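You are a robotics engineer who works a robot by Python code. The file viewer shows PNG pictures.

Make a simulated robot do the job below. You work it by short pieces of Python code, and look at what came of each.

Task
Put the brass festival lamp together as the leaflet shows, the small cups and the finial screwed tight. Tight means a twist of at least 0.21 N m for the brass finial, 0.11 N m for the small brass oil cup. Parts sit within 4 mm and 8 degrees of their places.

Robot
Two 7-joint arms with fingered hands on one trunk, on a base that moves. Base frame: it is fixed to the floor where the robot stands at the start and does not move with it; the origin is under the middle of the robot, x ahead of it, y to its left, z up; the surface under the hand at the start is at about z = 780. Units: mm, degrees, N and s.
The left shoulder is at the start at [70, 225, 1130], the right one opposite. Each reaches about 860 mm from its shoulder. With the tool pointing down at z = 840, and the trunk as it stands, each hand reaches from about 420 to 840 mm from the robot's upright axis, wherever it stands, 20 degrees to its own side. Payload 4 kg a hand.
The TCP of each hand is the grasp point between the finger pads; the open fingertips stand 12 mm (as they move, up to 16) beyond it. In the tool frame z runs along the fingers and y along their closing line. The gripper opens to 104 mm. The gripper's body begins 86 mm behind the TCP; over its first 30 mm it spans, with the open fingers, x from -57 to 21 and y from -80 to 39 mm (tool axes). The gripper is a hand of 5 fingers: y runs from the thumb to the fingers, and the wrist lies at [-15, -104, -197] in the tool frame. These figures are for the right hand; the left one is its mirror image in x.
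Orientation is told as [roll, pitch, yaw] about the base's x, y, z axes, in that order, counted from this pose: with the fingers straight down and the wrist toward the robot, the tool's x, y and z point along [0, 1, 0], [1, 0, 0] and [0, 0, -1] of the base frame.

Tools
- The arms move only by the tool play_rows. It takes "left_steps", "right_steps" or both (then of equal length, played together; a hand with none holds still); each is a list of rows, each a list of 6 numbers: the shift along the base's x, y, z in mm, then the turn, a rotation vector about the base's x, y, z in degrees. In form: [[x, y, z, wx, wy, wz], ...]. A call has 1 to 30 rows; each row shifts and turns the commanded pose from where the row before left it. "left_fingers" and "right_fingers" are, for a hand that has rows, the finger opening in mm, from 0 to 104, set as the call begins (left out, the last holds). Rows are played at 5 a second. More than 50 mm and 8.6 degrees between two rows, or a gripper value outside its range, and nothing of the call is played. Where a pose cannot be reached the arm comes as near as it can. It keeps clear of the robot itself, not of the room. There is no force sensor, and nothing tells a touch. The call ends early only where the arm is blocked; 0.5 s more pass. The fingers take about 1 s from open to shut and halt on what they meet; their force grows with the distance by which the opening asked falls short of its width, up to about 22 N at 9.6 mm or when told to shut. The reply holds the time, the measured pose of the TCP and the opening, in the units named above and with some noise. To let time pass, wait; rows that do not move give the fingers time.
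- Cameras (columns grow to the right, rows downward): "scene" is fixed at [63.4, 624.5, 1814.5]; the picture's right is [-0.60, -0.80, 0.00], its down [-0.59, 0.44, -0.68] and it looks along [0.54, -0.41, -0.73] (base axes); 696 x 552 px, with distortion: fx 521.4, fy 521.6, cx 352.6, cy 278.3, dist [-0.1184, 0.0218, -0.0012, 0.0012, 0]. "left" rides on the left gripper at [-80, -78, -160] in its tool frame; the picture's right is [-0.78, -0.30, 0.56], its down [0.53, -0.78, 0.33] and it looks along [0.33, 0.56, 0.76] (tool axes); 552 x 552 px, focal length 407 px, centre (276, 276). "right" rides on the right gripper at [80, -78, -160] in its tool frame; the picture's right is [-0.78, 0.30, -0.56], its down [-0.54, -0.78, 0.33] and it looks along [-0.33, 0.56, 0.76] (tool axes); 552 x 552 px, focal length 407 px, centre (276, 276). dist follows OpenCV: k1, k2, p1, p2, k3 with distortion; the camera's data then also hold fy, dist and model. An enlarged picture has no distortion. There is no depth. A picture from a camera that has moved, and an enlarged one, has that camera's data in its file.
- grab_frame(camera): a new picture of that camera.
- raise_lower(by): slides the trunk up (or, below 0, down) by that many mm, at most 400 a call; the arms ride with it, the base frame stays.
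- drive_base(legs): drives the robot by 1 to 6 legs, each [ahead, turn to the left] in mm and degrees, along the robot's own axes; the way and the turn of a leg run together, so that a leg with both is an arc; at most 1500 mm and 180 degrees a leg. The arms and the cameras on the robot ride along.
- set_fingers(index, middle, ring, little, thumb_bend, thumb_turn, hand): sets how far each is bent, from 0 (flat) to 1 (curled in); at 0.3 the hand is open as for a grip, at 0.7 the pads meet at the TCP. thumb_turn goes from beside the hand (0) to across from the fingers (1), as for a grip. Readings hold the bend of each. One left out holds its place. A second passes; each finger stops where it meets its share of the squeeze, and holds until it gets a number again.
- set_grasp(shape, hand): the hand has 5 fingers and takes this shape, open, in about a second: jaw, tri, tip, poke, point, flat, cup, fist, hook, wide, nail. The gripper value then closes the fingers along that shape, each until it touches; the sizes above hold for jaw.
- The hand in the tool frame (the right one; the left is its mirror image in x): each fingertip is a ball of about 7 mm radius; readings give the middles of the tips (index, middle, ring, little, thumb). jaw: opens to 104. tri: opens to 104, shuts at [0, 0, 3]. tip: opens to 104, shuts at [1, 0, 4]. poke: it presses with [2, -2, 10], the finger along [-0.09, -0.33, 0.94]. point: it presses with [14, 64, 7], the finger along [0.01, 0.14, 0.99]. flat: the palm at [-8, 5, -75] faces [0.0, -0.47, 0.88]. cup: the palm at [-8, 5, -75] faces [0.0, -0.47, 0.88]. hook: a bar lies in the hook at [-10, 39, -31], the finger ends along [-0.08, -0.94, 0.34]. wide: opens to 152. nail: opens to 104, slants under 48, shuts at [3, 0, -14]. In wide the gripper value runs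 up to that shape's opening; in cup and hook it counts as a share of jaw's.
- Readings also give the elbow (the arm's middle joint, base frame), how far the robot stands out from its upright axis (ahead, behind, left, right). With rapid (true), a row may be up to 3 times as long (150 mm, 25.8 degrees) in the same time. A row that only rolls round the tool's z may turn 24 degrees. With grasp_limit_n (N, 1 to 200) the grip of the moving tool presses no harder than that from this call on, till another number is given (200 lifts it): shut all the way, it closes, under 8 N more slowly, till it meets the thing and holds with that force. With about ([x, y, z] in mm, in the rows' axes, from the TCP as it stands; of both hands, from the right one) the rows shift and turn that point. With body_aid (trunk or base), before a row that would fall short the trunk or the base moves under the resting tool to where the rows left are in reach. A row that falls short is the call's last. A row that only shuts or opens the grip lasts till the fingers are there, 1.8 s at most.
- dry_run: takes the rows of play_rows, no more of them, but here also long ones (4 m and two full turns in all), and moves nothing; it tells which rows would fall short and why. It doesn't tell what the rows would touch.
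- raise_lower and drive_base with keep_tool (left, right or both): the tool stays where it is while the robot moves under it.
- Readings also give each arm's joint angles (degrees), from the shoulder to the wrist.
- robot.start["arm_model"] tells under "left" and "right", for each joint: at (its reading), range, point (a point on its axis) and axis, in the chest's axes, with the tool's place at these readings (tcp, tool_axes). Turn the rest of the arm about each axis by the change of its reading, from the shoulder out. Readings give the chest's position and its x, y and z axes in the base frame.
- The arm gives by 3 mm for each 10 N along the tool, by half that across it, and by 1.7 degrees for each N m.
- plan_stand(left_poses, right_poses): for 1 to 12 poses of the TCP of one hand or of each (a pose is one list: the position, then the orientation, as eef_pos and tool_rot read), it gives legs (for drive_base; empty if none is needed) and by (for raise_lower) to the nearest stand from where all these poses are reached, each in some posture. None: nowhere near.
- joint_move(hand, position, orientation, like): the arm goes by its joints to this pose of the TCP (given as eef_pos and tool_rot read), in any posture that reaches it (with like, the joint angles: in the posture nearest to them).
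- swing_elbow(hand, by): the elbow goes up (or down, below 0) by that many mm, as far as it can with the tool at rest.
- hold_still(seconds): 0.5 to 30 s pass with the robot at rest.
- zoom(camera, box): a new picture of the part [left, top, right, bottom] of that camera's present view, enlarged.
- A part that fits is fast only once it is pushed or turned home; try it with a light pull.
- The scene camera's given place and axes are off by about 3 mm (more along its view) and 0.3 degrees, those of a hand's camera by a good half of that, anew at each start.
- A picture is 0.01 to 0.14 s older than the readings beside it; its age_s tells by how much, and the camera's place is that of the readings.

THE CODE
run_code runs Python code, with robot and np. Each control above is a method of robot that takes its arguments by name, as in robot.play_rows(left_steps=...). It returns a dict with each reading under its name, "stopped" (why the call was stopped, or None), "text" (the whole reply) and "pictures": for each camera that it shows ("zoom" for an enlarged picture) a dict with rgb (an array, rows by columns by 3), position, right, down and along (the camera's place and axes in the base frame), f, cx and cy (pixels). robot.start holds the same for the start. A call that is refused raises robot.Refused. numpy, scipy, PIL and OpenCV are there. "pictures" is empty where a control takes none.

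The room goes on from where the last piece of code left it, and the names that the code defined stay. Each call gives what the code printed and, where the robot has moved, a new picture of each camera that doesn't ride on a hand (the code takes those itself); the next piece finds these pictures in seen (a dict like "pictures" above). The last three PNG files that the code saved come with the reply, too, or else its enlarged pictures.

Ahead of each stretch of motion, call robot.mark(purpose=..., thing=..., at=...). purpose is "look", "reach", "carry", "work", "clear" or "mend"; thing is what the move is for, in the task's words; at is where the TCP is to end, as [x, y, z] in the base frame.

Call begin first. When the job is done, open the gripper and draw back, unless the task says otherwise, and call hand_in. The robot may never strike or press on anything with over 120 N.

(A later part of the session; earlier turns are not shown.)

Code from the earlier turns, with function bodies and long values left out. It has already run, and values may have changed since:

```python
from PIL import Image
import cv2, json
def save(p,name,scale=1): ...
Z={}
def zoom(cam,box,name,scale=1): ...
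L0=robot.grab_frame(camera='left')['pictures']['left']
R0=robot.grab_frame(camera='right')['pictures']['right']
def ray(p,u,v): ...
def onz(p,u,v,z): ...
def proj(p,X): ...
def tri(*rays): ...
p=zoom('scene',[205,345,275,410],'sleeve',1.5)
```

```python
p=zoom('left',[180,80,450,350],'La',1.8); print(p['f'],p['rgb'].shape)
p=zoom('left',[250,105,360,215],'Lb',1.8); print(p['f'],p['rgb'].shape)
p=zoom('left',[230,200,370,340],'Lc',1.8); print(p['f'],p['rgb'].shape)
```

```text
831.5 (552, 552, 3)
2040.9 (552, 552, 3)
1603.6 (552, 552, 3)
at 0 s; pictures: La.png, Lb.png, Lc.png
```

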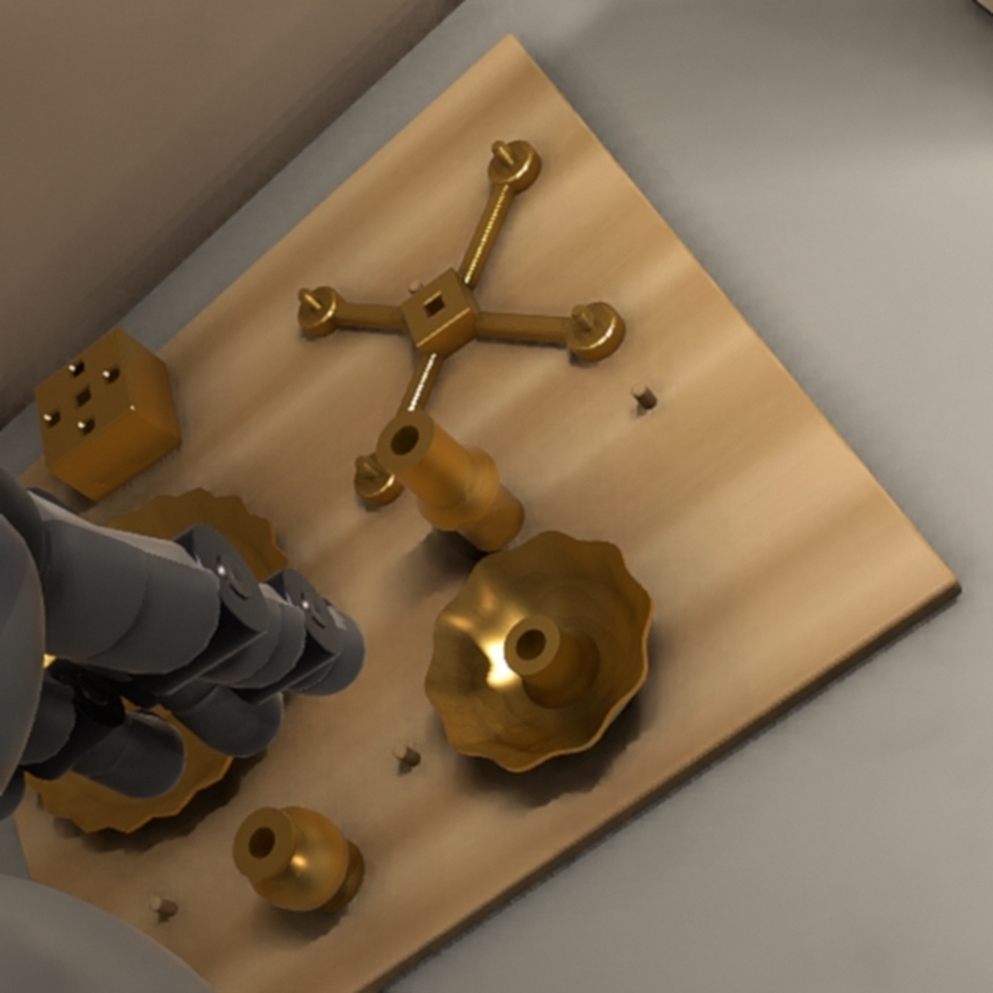

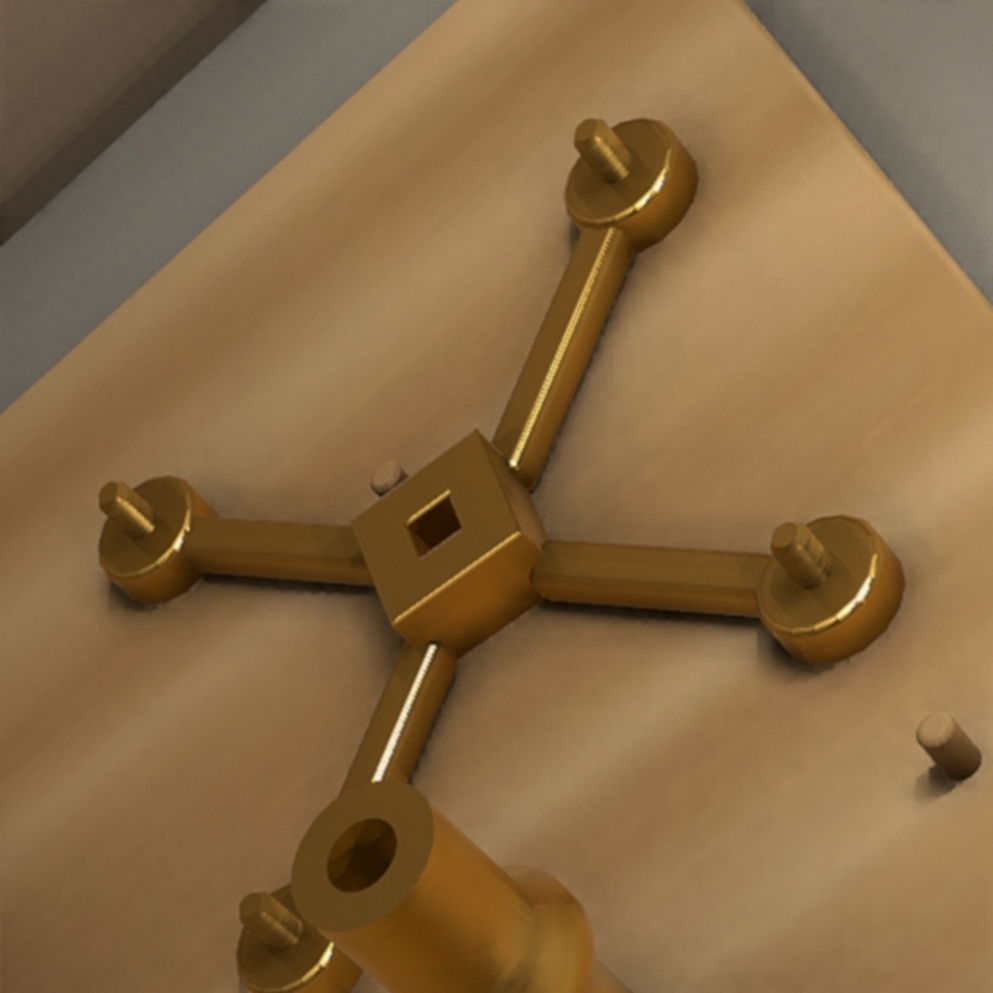

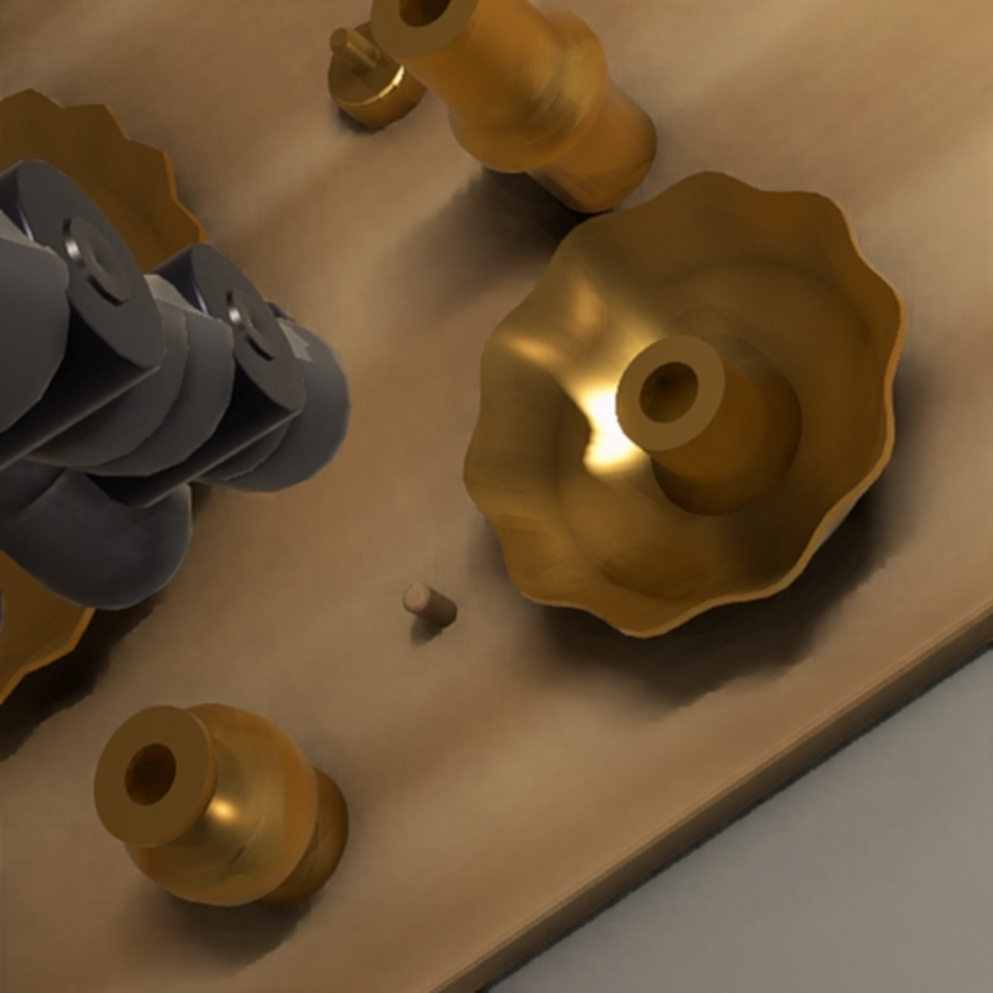

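```python
SC={}
def R(name,u,v,s=None):
    if s is None: s=1.8 if name[0] in 'LR' else 1.5
    return ray(Z[name],u/s,v/s)
def OZ(name,u,v,z,s=None):
    o,d=R(name,u,v,s); return o+d*(z-o[2])/d[2]
print('cross hole',tri(R('cross',441,343),R('Lb',434,523)))
print('stud1',tri(R('cross',555,91),R('Lb',590,134)))
print('stud2',tri(R('cross',142,285),R('Lb',112,495)))
print('stud3',tri(R('cross',740,388),R('Lb',788,538)))
print('stud4',tri(R('cross',314,598),R('Lb',254,906)))
print('sleeve top',tri(R('cross',520,554),R('Lb',362,855)))
print('topdish top',tri(R('sleeve',541,507),R('Lc',669,392)))
print('small vase top',tri(R('vases',784,161),R('Lc',150,774)))
print('peg top',tri(R('sleeve',241,713),R('Lc',416,598)))
print('hub',tri(R('hub',548,251),R('La',83,397)))
print('corner',tri(R('trayL',689,37),R('La',511,34)))
for z in (780,788,790):
  print(z,OZ('trayL',689,37,z),OZ('trayL',163,331,z),OZ('trayL',414,760,z),OZ('La',511,34,z),OZ('La',960,585,z))
# base
for uv in [(96,390),(900,470),(560,750),(450,122),(200,600),(800,670)]:
    print(OZ('base2',*uv,782))
```

```text
cross hole (array([835.79, 443.32, 818.38]), [3.43, 3.43])
stud1 (array([879.57, 395.02, 819.45]), [4.26, 4.26])
stud2 (array([886.21, 485.96, 818.33]), [3.6, 3.6])
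stud3 (array([783.76, 401.41, 825.59]), [3.28, 3.28])
stud4 (array([793.1 , 491.56, 821.26]), [2.73, 2.73])
sleeve top (array([747.05, 461.7 , 864.09]), [2.72, 2.72])
topdish top (array([678.42, 462.89, 833.63]), [1.52, 1.52])
small vase top (array([666.81, 564.01, 842.67]), [1.16, 1.16])
peg top (array([685.  , 521.4 , 815.58]), [1.42, 1.42])
hub (array([910.41, 587.17, 829.09]), [3.12, 3.12])
corner (array([949.11, 369.51, 800.18]), [4.28, 4.28])
780 [970.72 360.69 780.  ] [953.4  700.75 780.  ] [634.5  685.04 780.  ] [970.79 372.72 780.  ] [647.43 356.29 780.  ]
788 [963.7  362.73 788.  ] [946.52 700.16 788.  ] [630.08 684.57 788.  ] [960.23 372.65 788.  ] [643.2  356.55 788.  ]
790 [961.95 363.24 790.  ] [944.8  700.01 790.  ] [628.98 684.45 790.  ] [957.59 372.64 790.  ] [642.14 356.61 790.  ]
[633.41 -66.46 782.  ]
[ 514.08 -187.7   782.  ]
[505.42 -76.22 782.  ]
[ 643.32 -183.34  782.  ]
[578.18 -44.48 782.  ]
[ 490.03 -130.8   782.  ]
at 0 s; pictures: none, as the robot has not moved
```

```python
import time
for i in range(5):
    r=robot.grab_frame(camera='left'); p=r['pictures']['left']
    print(r.get('t'),r.get('left_eef_pos'),r.get('left_tool_rot'),p['position'],p['right'],p['along'],r.get('left_joint angles'))
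print(r.keys()); print(r['text'])
r=robot.zoom(camera='left',box=[0,0,200,200]); print(r.keys(), r['text'])
S0=robot.start['pictures']['scene']
for uv in [(641,228),(500,351),(380,452),(265,548),(56,380),(492,141),(140,548)]:
    print(uv,onz(S0,*uv,780))
for uv in [(36,433),(463,765),(916,533),(470,238)]:
    print(OZ('trayR',*uv,790))
print(robot.dry_run(left_steps=[[400,140,-190,0,0,0]]))
```

```text
None None None [ 431.1  369.2 1188.8] [-0.3  -0.78 -0.56] [ 0.56  0.33 -0.76] None
None None None [ 431.1  369.2 1188.8] [-0.3  -0.78 -0.56] [ 0.56  0.33 -0.76] None
None None None [ 431.1  369.2 1188.8] [-0.3  -0.78 -0.56] [ 0.56  0.33 -0.76] None
None None None [ 431.1  369.2 1188.8] [-0.3  -0.78 -0.56] [ 0.56  0.33 -0.76] None
None None None [ 431.1  369.2 1188.8] [-0.3  -0.78 -0.56] [ 0.56  0.33 -0.76] None
dict_keys(['stopped', 'text', 'taken', 'pictures'])
taken
dict_keys(['stopped', 'text', '2.76 times; it has an f, cx and cy of its own', 'pictures']) 2.76 times; it has an f, cx and cy of its own
(641, 228) [ 459.46 -789.02  780.  ]
(500, 351) [421.42 -91.88 780.  ]
(380, 452) [398.36 300.35 780.  ]
(265, 548) [376.3  594.73 780.  ]
(56, 380) [989.14 811.5  780.  ]
(492, 141) [1065.25 -767.43  780.  ]
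(140, 548) [513.62 791.08 780.  ]
[1004.16 -416.41  790.  ]
[ 690.21 -399.76  790.  ]
[ 669.39 -719.46  790.  ]
[ 989.56 -740.7   790.  ]
{'stopped': None, 'text': 'left hand would fall short: row 1 (row 1: the arm is stretched; short by 207.0 mm and 0.0 degrees; no clear posture reaches the last pose from here; it does with the base 300.0 mm ahead and 0.0 to the left; with body_aid the robot looks for a place from which the rows are in reach)\nleft fingertips at the last pose, as now bent (base frame): [[967.0, 581.0, 836.0], [968.0, 598.0, 835.0], [969.0, 615.0, 839.0], [966.0, 630.0, 858.0], [850.0, 587.0, 837.0]]', 'left hand would fall short': 'row 1 (row 1: the arm is stretched; short by 207.0 mm and 0.0 degrees; no clear posture reaches the last pose from here; it does with the base 300.0 mm ahead and 0.0 to the left; with body_aid the robot looks for a place from which the rows are in reach)', 'left fingertips at the last pose, as now bent (base frame)': [[967.0, 581.0, 836.0], [968.0, 598.0, 835.0], [969.0, 615.0, 839.0], [966.0, 630.0, 858.0], [850.0, 587.0, 837.0]], 'pictures': {}}
at 0 s; pictures: scene, 028_zoom.png
```

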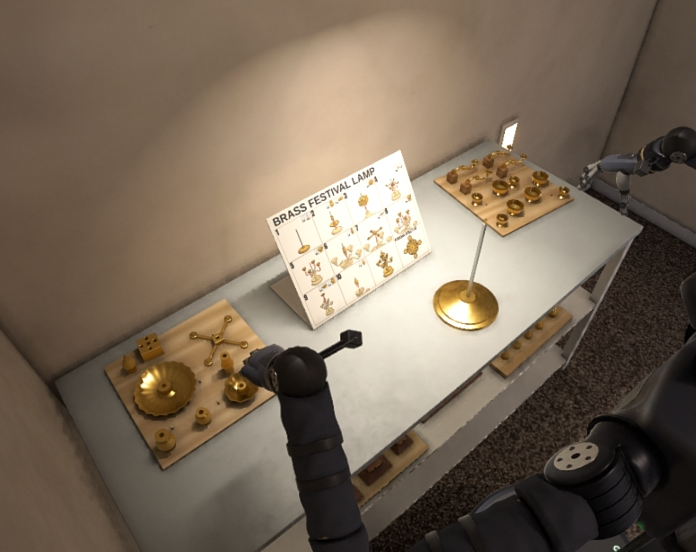

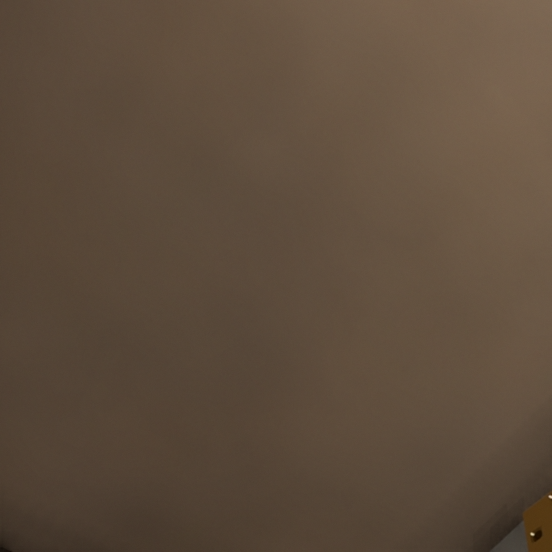

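```python
p=zoom('scene',[438,148,512,205],'arms',1.5)
p=zoom('scene',[465,165,577,232],'cups',1.5)
p=zoom('right',[185,100,385,300],'Ra',1.8)
```

```text
at 0 s; pictures: arms.png, cups.png, Ra.png
```

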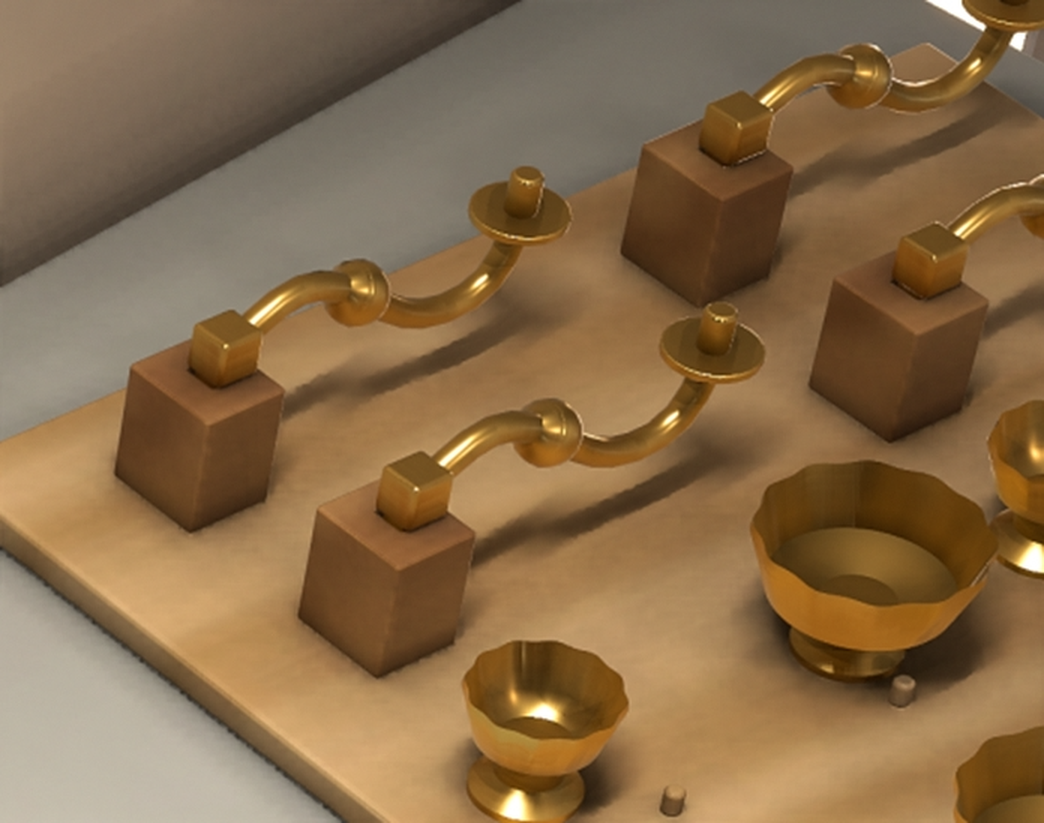

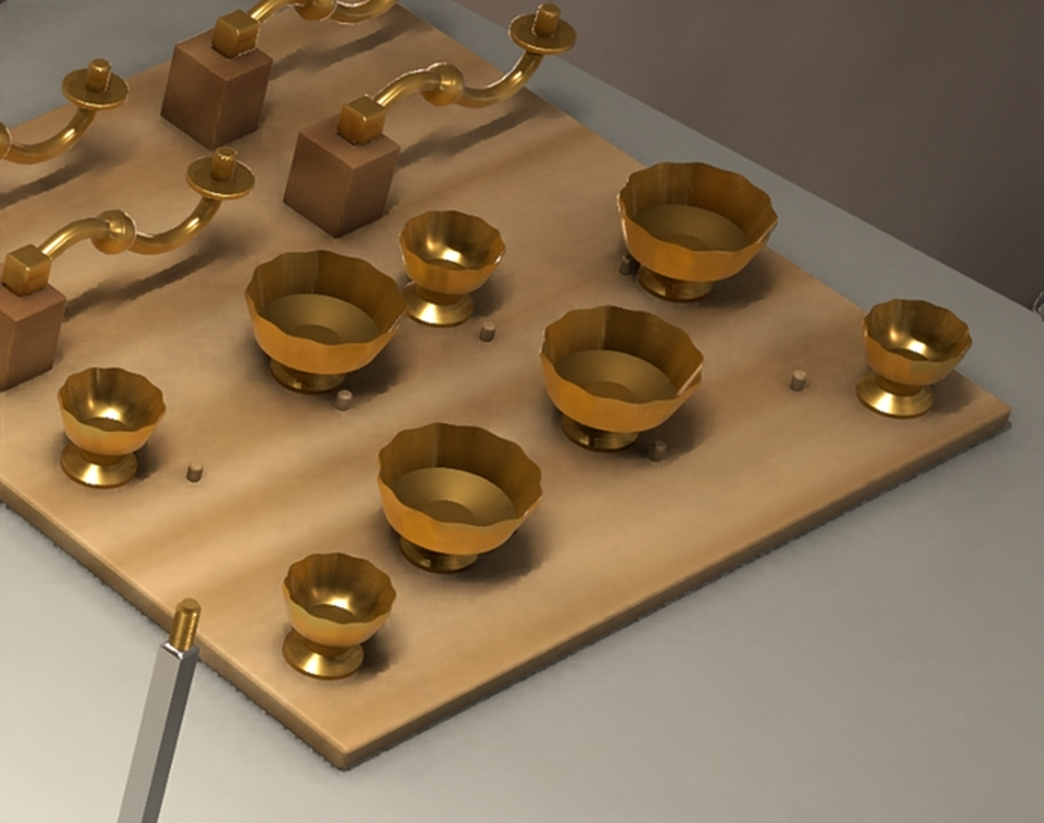

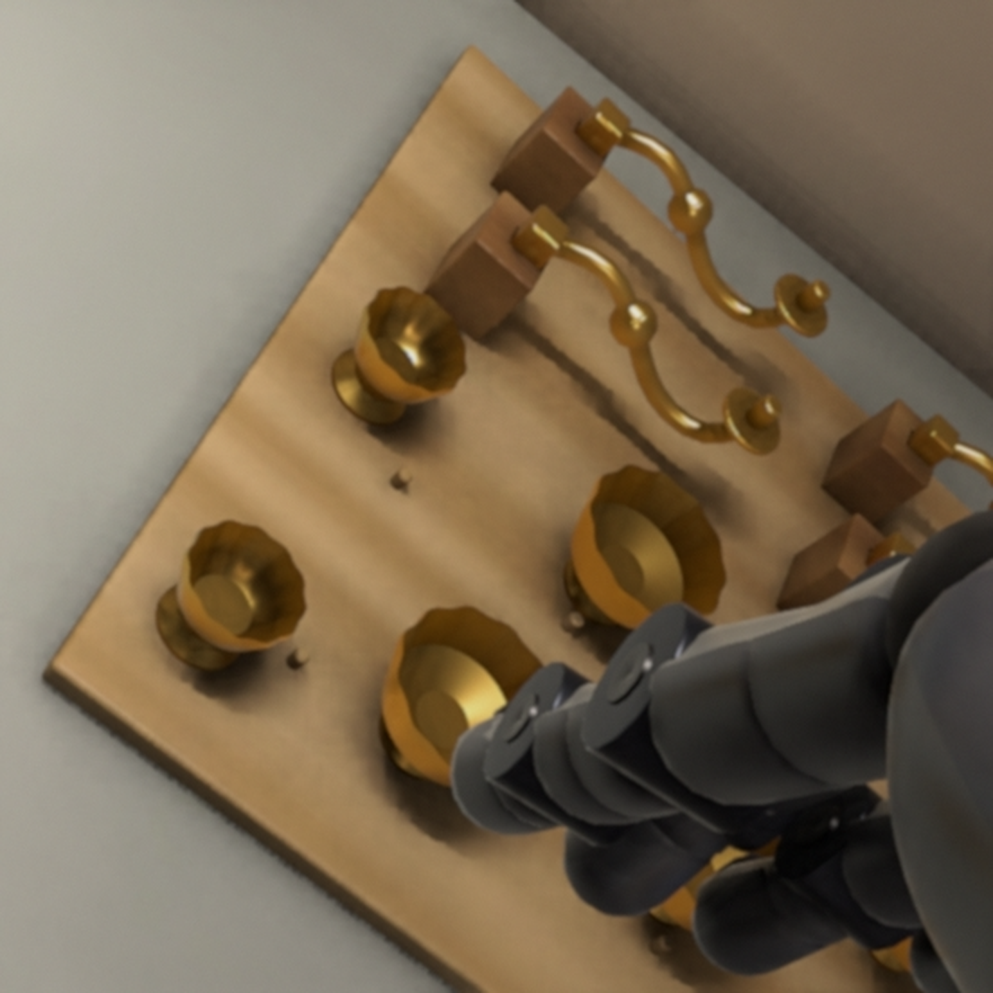

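```python
from scipy.spatial.transform import Rotation as Rot
from PIL import ImageDraw
R0m=np.array([[0,1,0],[1,0,0],[0,0,-1]],float).T  # columns = tool axes in base
def rpy2R(rpy): return Rot.from_euler('xyz',rpy,degrees=True).as_matrix()@R0m
def R2rpy(Rm): return Rot.from_matrix(Rm@R0m.T).as_euler('xyz',degrees=True)
def show(p,name,pts=(),lines=(),scale=1.5,labels=None):
    im=Image.fromarray(p['rgb']); im=im.resize((int(im.width*scale),int(im.height*scale)),Image.LANCZOS); d=ImageDraw.Draw(im)
    for i,X in enumerate(pts):
        u,v=proj(p,X)*scale; d.line([u-5,v,u+5,v],fill=(0,255,255)); d.line([u,v-5,u,v+5],fill=(0,255,255))
        if labels: d.text((u+5,v+3),str(labels[i]),fill=(0,255,255))
    for L in lines:
        uv=proj(p,L)*scale; d.line([tuple(x) for x in uv],fill=(0,255,0))
    im.save(name+'.png')
st=robot.start
def tips(st,h):
    return np.array(st[h+'_eef_pos'])+np.array(st[h+'_fingertips'])@rpy2R(st[h+'_tool_rot']).T
p=zoom('scene',[570,120,696,230],'handR'); show(p,'handR',tips(st,'right'))
p=zoom('scene',[230,315,375,430],'handL'); show(p,'handL',list(tips(st,'left'))+[L0['position']])
show(L0,'L0',tips(st,'left'),scale=1.6)
```

```text
at 0 s; pictures: handR.png, handL.png, L0.png
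```

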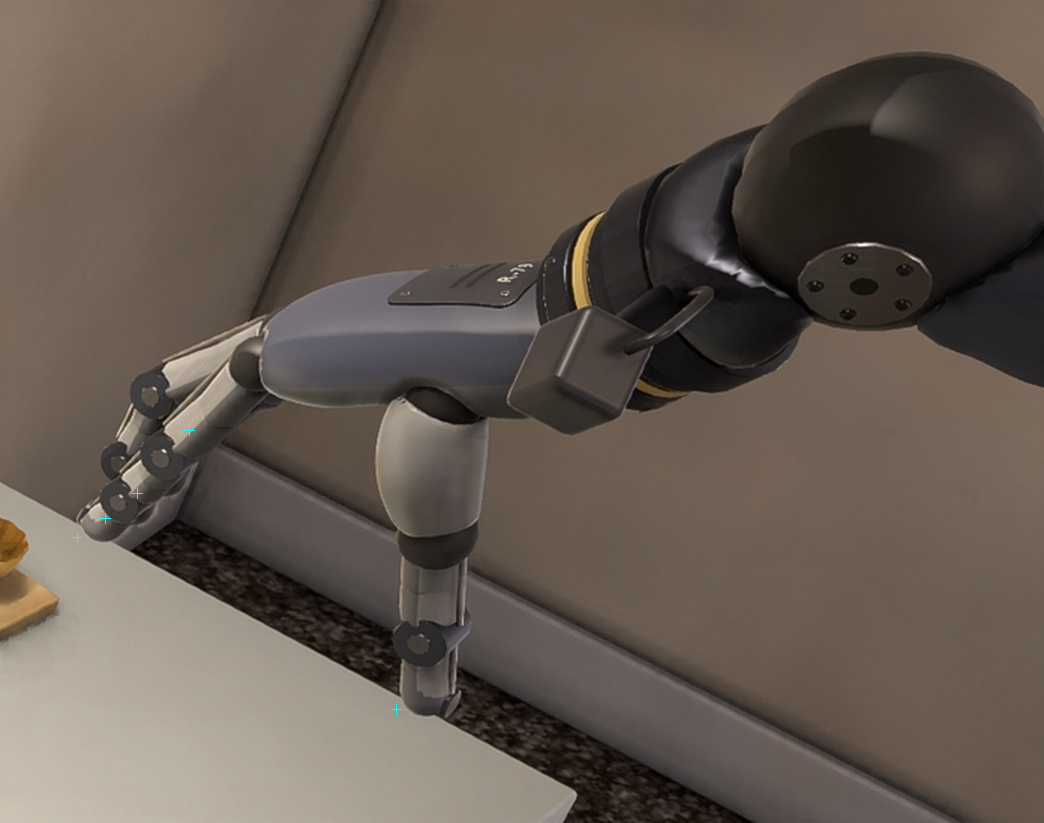

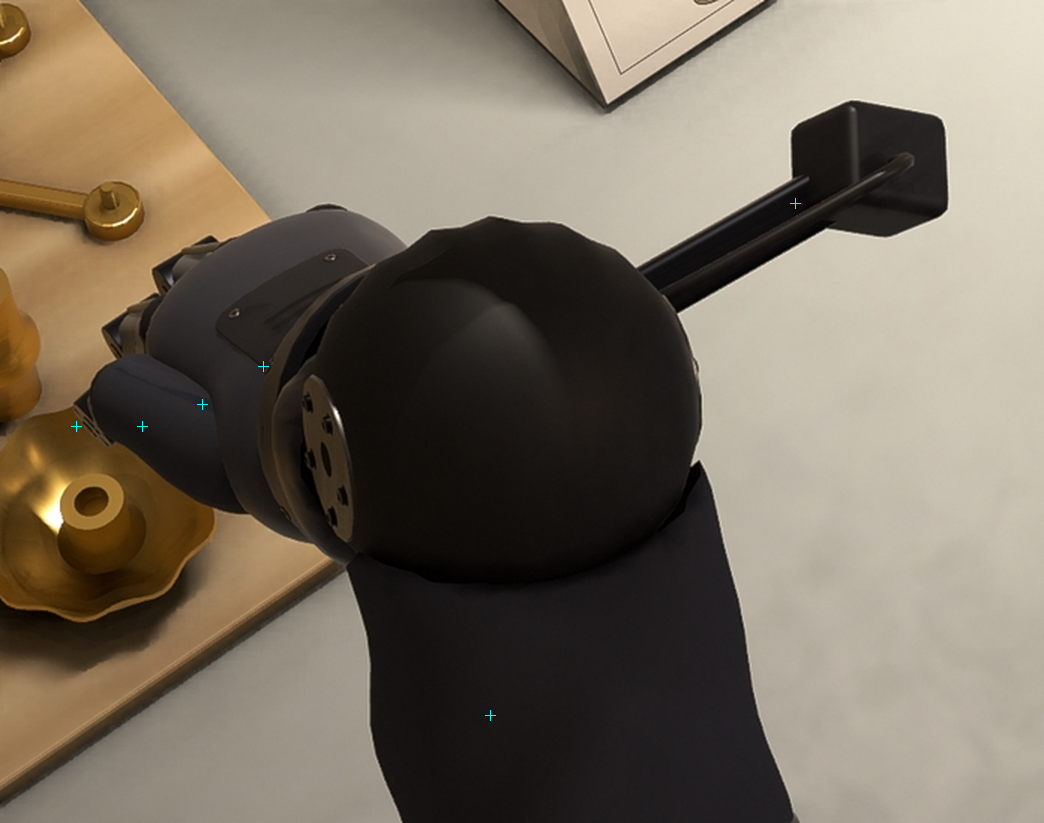

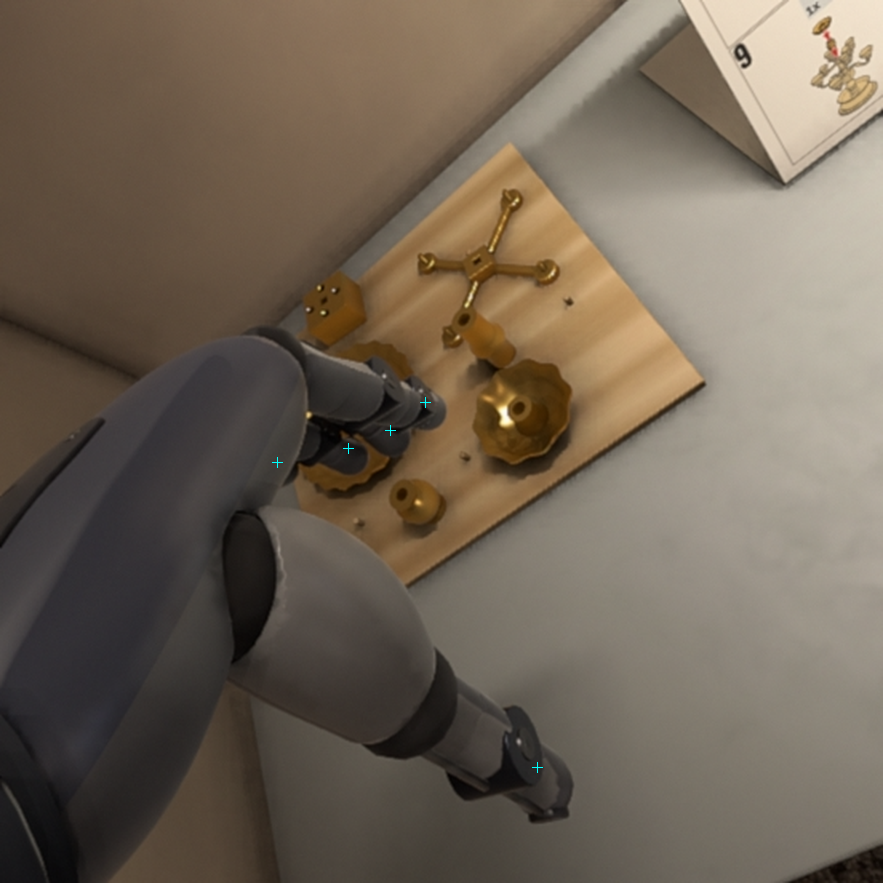

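```python
from scipy.optimize import least_squares
def camof(name): return {'L':'left','R':'right'}.get(name[0],'scene')
CAL={'scene':np.zeros(6),'left':np.zeros(6),'right':np.zeros(6)}
def fixcam(p,d):
    M=np.c_[p['right'],p['down'],p['along']]; U,_,Vt=np.linalg.svd(M); M=U@Vt
    M2=M@Rot.from_rotvec(d[3:],degrees=True).as_matrix()
    q=dict(p); q['position']=np.array(p['position'])+M@d[:3]; q['right'],q['down'],q['along']=M2.T; return q
def C(name,cal=None): return fixcam(Z[name],(cal or CAL)[camof(name)])
def sc(name): return SC.get(name,1.8 if name[0] in 'LR' else 1.5)
def R(name,u,v): s=sc(name); return ray(C(name),u/s,v/s)
def OZ(name,u,v,z):
    o,d=R(name,u,v); return o+d*(z-o[2])/d[2]
OBS={
'crosshole':[('cross',441,343),('Lb',434,523)],
'stud1':[('cross',555,91),('Lb',590,134)],'stud2':[('cross',142,285),('Lb',112,495)],
'stud3':[('cross',740,388),('Lb',788,538)],'stud4':[('cross',314,598),('Lb',254,906)],
'sleeve':[('cross',520,554),('Lb',362,855)],'topdish':[('sleeve',541,507),('Lc',669,392)],
'svase':[('vases',784,161),('Lc',150,774)],'pegL1':[('sleeve',241,713),('Lc',416,598)],
'pegL2':[('vases',384,364),('La',159,904)],'pegL3':[('cross',383,305),('Lb',385,481)],
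'hub':[('hub',548,251),('La',83,397)],'cornL':[('trayL',689,37),('La',511,34)],
'A1peg':[('arms',526,174),('Ra',820,292)],'A2peg':[('arms',719,310),('Ra',768,407)],
'A1ball':[('arms',357,292),('Ra',690,211)],'A2ball':[('arms',548,432),('Ra',633,323)],
'A1cube':[('arms',227,327),('Ra',611,118)],'A2cube':[('arms',418,469),('Ra',549,227)],'A3cube':[('arms',739,109),('Ra',941,433)],
'pegR1':[('arms',673,793),('Ra',403,474)],'cornR':[('cups',346,752),('Ra',52,665)],'cornR2':[('trayR',36,431),('Ra',470,45)],
'leafL':[('handL',607,108),('L0',785,185)],'leafR':[('base',264,283),('R0',123,148)],
}
Z['L0']=L0;Z['R0']=R0;SC['L0']=SC['R0']=1.6
SAMEZ=[['stud1','stud2','stud3','stud4'],['pegL1','pegL2','pegL3','pegR1'],['cornL','cornR','cornR2'],['A1peg','A2peg'],['A1ball','A2ball'],['A1cube','A2cube','A3cube'],['leafL','leafR']]
PT={}
def BA(verbose=True):
    global CAL
    names=list(OBS); X0=[tri(*[R(*o) for o in OBS[n]])[0] for n in names]
    def res(x,detail=False):
        cal={'scene':x[:6],'left':x[6:12],'right':x[12:18]}; P=dict(zip(names,x[18:].reshape(-1,3))); cams={}; out=[];det={}
        for n in names:
            for (im,u,v) in OBS[n]:
                if im not in cams: cams[im]=C(im,cal)
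                c=cams[im]; s=sc(im); dist=np.linalg.norm(P[n]-c['position'])
                e=(proj(c,P[n])-np.array([u,v])/s)*dist/c['f']
                sig=np.hypot(1.2/s*dist/c['f'],0.25); out+=list(e/sig); det.setdefault(n,[]).append(round(float(np.linalg.norm(e)),2))
        out+=list(x[:6]/[2.5,2.5,4,.25,.25,.25])+list(x[6:12]/[1.5,1.5,2,.15,.15,.15])+list(x[12:18]/[1.5,1.5,2,.15,.15,.15])
        for g in SAMEZ:
            z=np.array([P[n][2] for n in g]); out+=list((z-z.mean())/0.2)
        if detail: return det
        return np.array(out)
    x0=np.r_[CAL['scene'],CAL['left'],CAL['right'],np.ravel(X0)]
    s=least_squares(res,x0,loss='soft_l1',f_scale=2); x=s.x
    CAL={'scene':x[:6],'left':x[6:12],'right':x[12:18]}; PT.update(dict(zip(names,x[18:].reshape(-1,3))))
    sd=np.sqrt(np.diag(np.linalg.inv(s.jac.T@s.jac)))
    print(CAL,'\nsd',sd[:18],'cost',s.cost)
    if verbose:
        det=res(x,True)
        for n in names: print(n,PT[n],det[n])
BA()
```

```text
{'scene': array([-0.66,  1.41, -0.93, -0.16, -0.38,  0.08]), 'left': array([ 0.21, -1.55,  1.37,  0.08, -0.08, -0.02]), 'right': array([-0.26,  0.69, -2.18, -0.06,  0.01, -0.26])} 
sd [2.2  2.16 3.02 0.1  0.11 0.12 1.3  1.44 1.78 0.13 0.13 0.1  1.43 1.42 2.   0.13 0.13 0.15] cost 19.562263585751523
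crosshole [855.3  448.31 798.9 ] [0.07, 0.05]
stud1 [898.62 398.57 801.86] [0.1, 0.08]
stud2 [904.48 492.21 801.86] [0.03, 0.03]
stud3 [805.19 404.64 801.87] [0.05, 0.05]
stud4 [811.19 498.2  801.88] [0.08, 0.07]
sleeve [764.04 467.27 845.5 ] [0.03, 0.02]
topdish [695.54 468.74 809.97] [0.01, 0.01]
svase [679.09 572.67 826.08] [0.1, 0.1]
pegL1 [700.63 529.36 793.86] [0.32, 0.35]
pegL2 [704.97 640.   793.76] [0.23, 0.92]
pegL3 [875.36 452.95 793.82] [0.26, 0.18]
hub [926.78 595.79 815.42] [0.1, 0.31]
cornL [965.02 372.74 786.95] [1.03, 0.46]
A1peg [ 963.65 -541.63  838.83] [0.16, 0.35]
A2peg [ 898.47 -536.95  838.87] [0.55, 0.78]
A1ball [ 965.81 -490.65  826.64] [0.22, 0.32]
A2ball [ 900.86 -486.54  826.66] [0.24, 0.4]
A1cube [ 968.51 -450.18  832.27] [0.26, 0.53]
A2cube [ 903.67 -446.31  832.32] [0.16, 0.19]
A3cube [ 957.89 -609.39  832.32] [0.08, 0.12]
pegR1 [ 818.11 -448.51  793.77] [0.27, 0.29]
cornR [ 692.53 -386.99  786.98] [0.1, 0.05]
cornR2 [1009.73 -406.18  786.98] [2.37, 0.77]
leafL [745.52 242.1  779.95] [0.19, 0.6]
leafR [ 771.66 -176.11  779.95] [0.25, 0.82]
at 0 s; pictures: none, as the robot has not moved
```

```python
def circ(name,uvs,z):
    P=np.array([OZ(name,u,v,z)[:2] for u,v in uvs]); A=np.c_[2*P,np.ones(len(P))]; c=np.linalg.lstsq(A,(P**2).sum(1),rcond=None)[0]
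    r=np.sqrt(c[2]+c[:2]@c[:2]); return np.r_[c[:2],z],round(2*r,1),np.round(np.linalg.norm(P-c[:2],axis=1)-r,1)
def zat(name,u,v,xy):
    o,d=R(name,u,v); t=((np.array(xy[:2])-o[:2])@d[:2])/(d[:2]@d[:2]); X=o+t*d; return X
print('base bottom',circ('base2',[(96,410),(130,525),(260,665),(420,733),(560,748),(700,722),(820,645),(890,540)],780.5))
c=circ('base2',[(96,410),(130,525),(260,665),(420,733),(560,748),(700,722),(820,645),(890,540)],780.5)[0]
print('boss top',zat('base2',519,321,c),'tip',zat('rodtop',540,147,c),'shoulder',zat('rodtop',517,252,c))
zb=zat('base2',519,321,c)[2]
print(circ('base2',[(422,315),(500,249),(616,330),(535,394),(450,268),(590,380)],zb))
zs=zat('rodtop',517,252,c)[2]
print('rod corners',[OZ('rodtop',*uv,zs-1) for uv in [(472,244),(519,274),(561,254)]])
print('rod corners',[OZ('base2',*uv,zb) for uv in [(497,317),(523,335),(544,323)]])
print('thread dia',np.linalg.norm(OZ('rodtop',503,175,zs+8)-OZ('rodtop',560,187,zs+8)))
ZB=787.5
print('dish top',OZ('dish',520,383,815),circ('dish',[(447,400),(540,321),(593,365),(500,445),(470,348),(570,420)],815),circ('dish',[(493,385),(520,361),(546,380),(520,404)],815))
for z in (795,800,805,810): print('dish rim',circ('dish',[(181,473),(243,642),(420,714),(644,665),(815,515),(873,330),(803,181),(632,119),(444,156),(272,280)],z))
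for z in (790,795,800): print('dish cone',circ('dish',[(442,470),(520,524),(600,502),(651,415),(620,354)],z))
for z in (805,810,815): print('dish top',OZ('dish',520,383,z))
print('lvase foot',circ('vases',[(262,693),(315,709),(380,688),(425,640),(436,595)],ZB+1))
c2=circ('vases',[(262,693),(315,709),(380,688),(425,640),(436,595)],ZB+1)[0]; X=zat('vases',248,478,c2); print(X)
print('lvase top',circ('vases',[(150,500),(270,389),(348,450),(230,570),(185,425),(315,540)],X[2]),circ('vases',[(212,484),(250,446),(284,472),(245,510)],X[2]))
print('svase top',circ('vases',[(709,175),(795,96),(857,150),(775,229)],826),circ('vases',[(750,166),(786,131),(817,156),(780,191)],826))
print('sleeve top',circ('cross',[(463,562),(525,508),(578,548),(517,601)],845.5),circ('cross',[(492,557),(522,531),(548,551),(519,577)],845.5))
print('hub corners',[OZ('hub',*uv,815.4) for uv in [(375,214),(645,101),(723,290),(450,406)]])
print('hub bottom',[OZ('hub',*uv,ZB) for uv in [(503,505),(772,388)]])
print('hub holes',[OZ('hub',*uv,815.4) for uv in [(521,183),(643,209),(576,317),(452,292)]])
print('hub hole corners',[OZ('hub',*uv,815.4) for uv in [(514,243),(568,220),(582,258),(529,281)]])
print('cross corners',[OZ('Lb',*uv,798.9) for uv in [(353,520),(477,430),(521,531),(393,623)]])
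print('cross hole',[OZ('Lb',*uv,798.9) for uv in [(406,521),(449,490),(463,524),(420,557)]])
print('finial foot',circ('hub',[(236,625),(255,652),(298,665),(350,647),(382,602),(378,570)],ZB+1))
c3=circ('hub',[(236,625),(255,652),(298,665),(350,647),(382,602),(378,570)],ZB+1)[0];print(zat('hub',200,410,c3),zat('hub',266,525,c3))
```

```text
base bottom (array([ 575.57, -114.24,  780.5 ]), np.float64(167.8), array([-0.1, -0.3,  0.5,  0.3,  0.1, -0.3, -1. ,  0.9]))
boss top [ 575.34 -114.4   816.57] tip [ 575.43 -114.34 1073.41] shoulder [ 575.23 -114.48 1058.72]
(array([ 575.14, -114.43,  816.57]), np.float64(39.9), array([ 0.3,  0.3, -0.1, -0.2, -0.5,  0.2]))
rod corners [array([ 579.72, -112.58, 1057.72]), array([ 573.32, -113.03, 1057.72]), array([ 572.84, -118.97, 1057.72])]
rod corners [array([ 578.89, -111.53,  816.57]), array([ 572.11, -112.3 ,  816.57]), array([ 571.8 , -118.17,  816.57])]
thread dia 6.054409670543786
dish top [795.55 611.31 815.  ] (array([795.55, 611.2 , 815.  ]), np.float64(30.2), array([-0.1, -0.1, -0.2, -0.3,  0.3,  0.4])) (array([795.72, 611.35, 815.  ]), np.float64(10.8), array([ 0.1, -0.1,  0.1, -0.1]))
dish rim (array([803.73, 611.14, 795.  ]), np.float64(144.3), array([ 0.2,  0.1,  0.1,  0.2, -0.5, -0.3,  0.4,  0.4, -0.2, -0.6]))
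dish rim (array([800.09, 611.21, 800.  ]), np.float64(143.6), array([ 0.2,  0.1,  0.1,  0.2, -0.5, -0.3,  0.4,  0.4, -0.2, -0.6]))
dish rim (array([796.45, 611.28, 805.  ]), np.float64(142.9), array([ 0.2,  0.1,  0.1,  0.2, -0.5, -0.3,  0.4,  0.4, -0.2, -0.6]))
dish rim (array([792.82, 611.36, 810.  ]), np.float64(142.1), array([ 0.2,  0.1,  0.1,  0.2, -0.5, -0.3,  0.4,  0.4, -0.2, -0.6]))
dish cone (array([798.72, 611.14, 790.  ]), np.float64(44.2), array([ 0.1, -0.3,  0.5, -0.4,  0.2]))
dish cone (array([795.13, 611.21, 795.  ]), np.float64(44.0), array([ 0.1, -0.3,  0.5, -0.4,  0.2]))
dish cone (array([791.53, 611.28, 800.  ]), np.float64(43.8), array([ 0.1, -0.3,  0.5, -0.4,  0.2]))
dish top [802.89 611.16 805.  ]
dish top [799.22 611.24 810.  ]
dish top [795.55 611.31 815.  ]
lvase foot (array([671.73, 663.99, 788.5 ]), np.float64(31.3), array([ 0. , -0.1, -0. ,  0.1, -0.1]))
[671.71 664.28 838.58]
lvase top (array([671.18, 664.08, 838.58]), np.float64(30.6), array([-0.1, -0.1, -0.4, -0.5,  0.3,  0.7])) (array([671.74, 664.26, 838.58]), np.float64(10.9), array([ 0., -0.,  0., -0.]))
svase top (array([678.93, 572.88, 826.  ]), np.float64(23.9), array([-0.,  0., -0.,  0.])) (array([679.1 , 572.73, 826.  ]), np.float64(10.8), array([-0.,  0., -0.,  0.]))
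sleeve top (array([763.9 , 467.22, 845.5 ]), np.float64(21.8), array([ 0.1, -0.1,  0.1, -0.1])) (array([764.02, 467.27, 845.5 ]), np.float64(10.7), array([ 0., -0.,  0., -0.]))
hub corners [array([953.19, 617.54, 815.4 ]), array([947.97, 569.08, 815.4 ]), array([899.81, 574.2 , 815.4 ]), array([905.25, 622.16, 815.4 ])]
hub bottom [array([902.71, 622.38, 787.5 ]), array([897.47, 574.16, 787.5 ])]
hub holes [array([943.95, 594.03, 815.4 ]), array([925.22, 578.71, 815.4 ]), array([910.01, 597.29, 815.4 ]), array([928.45, 612.84, 815.4 ])]
hub hole corners [array([932.03, 600.02, 815.4 ]), array([931.03, 590.38, 815.4 ]), array([921.56, 591.56, 815.4 ]), array([922.48, 601.  , 815.4 ])]
cross corners [array([867.17, 459.23, 798.9 ]), array([865.59, 435.85, 798.9 ]), array([842.35, 437.32, 798.9 ]), array([843.73, 460.87, 798.9 ])]
cross hole [array([859.56, 451.96, 798.9 ]), array([859.02, 443.92, 798.9 ]), array([851.25, 444.47, 798.9 ]), array([851.41, 452.59, 798.9 ])]
finial foot (array([902.11, 657.23, 788.5 ]), np.float64(24.5), array([ 0.4, -0.5, -0.1,  0.3,  0. , -0.2]))
[902.14 656.44 848.45] [902.12 656.82 813.65]
at 0 s; pictures: none, as the robot has not moved
```

```python
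Z['S0']=S0; SC['S0']=1
for uv in [(641,228),(500,351),(380,452),(265,548),(56,380),(492,141),(140,548)]:
    print(uv,OZ('S0',*uv,780))
p=zoom('scene',[440,330,696,552],'rbase')
th=np.radians(np.arange(0,361,5))
show(C('rbase'),'rbase',lines=[np.c_[r*np.cos(th),r*np.sin(th),0*th+z] for r,z in [(270,250),(330,250),(270,0)]])
for h,ps in [('left',[[927,596,810,0,0,0],[575,-114,1100,0,0,0]]),('left',[[796,611,810,-25,0,0],[575,-114,1100,-25,0,-40]]),('right',[[955,-650,826,0,0,0],[575,-170,930,0,0,0]])]:
    print(robot.plan_stand(**{h+'_poses':ps})['text'])
```

```text
(641, 228) [ 461.27 -767.94  780.  ]
(500, 351) [422.67 -79.67 780.  ]
(380, 452) [399.15 310.1  780.  ]
(265, 548) [376.67 603.83 780.  ]
(56, 380) [990.57 823.07 780.  ]
(492, 141) [1062.74 -745.65  780.  ]
(140, 548) [513.91 800.87 780.  ]
legs: [[0.0, 76.0], [309.2, 0.0], [0.0, -136.0]]
by: 0.0
legs: [[0.0, 78.7], [382.4, 0.0], [0.0, -138.7]]
by: 0.0
legs: [[0.0, -71.6], [474.3, 0.0], [0.0, 101.6]]
by: -100.0
at 0 s; pictures: scene, rbase.png
```

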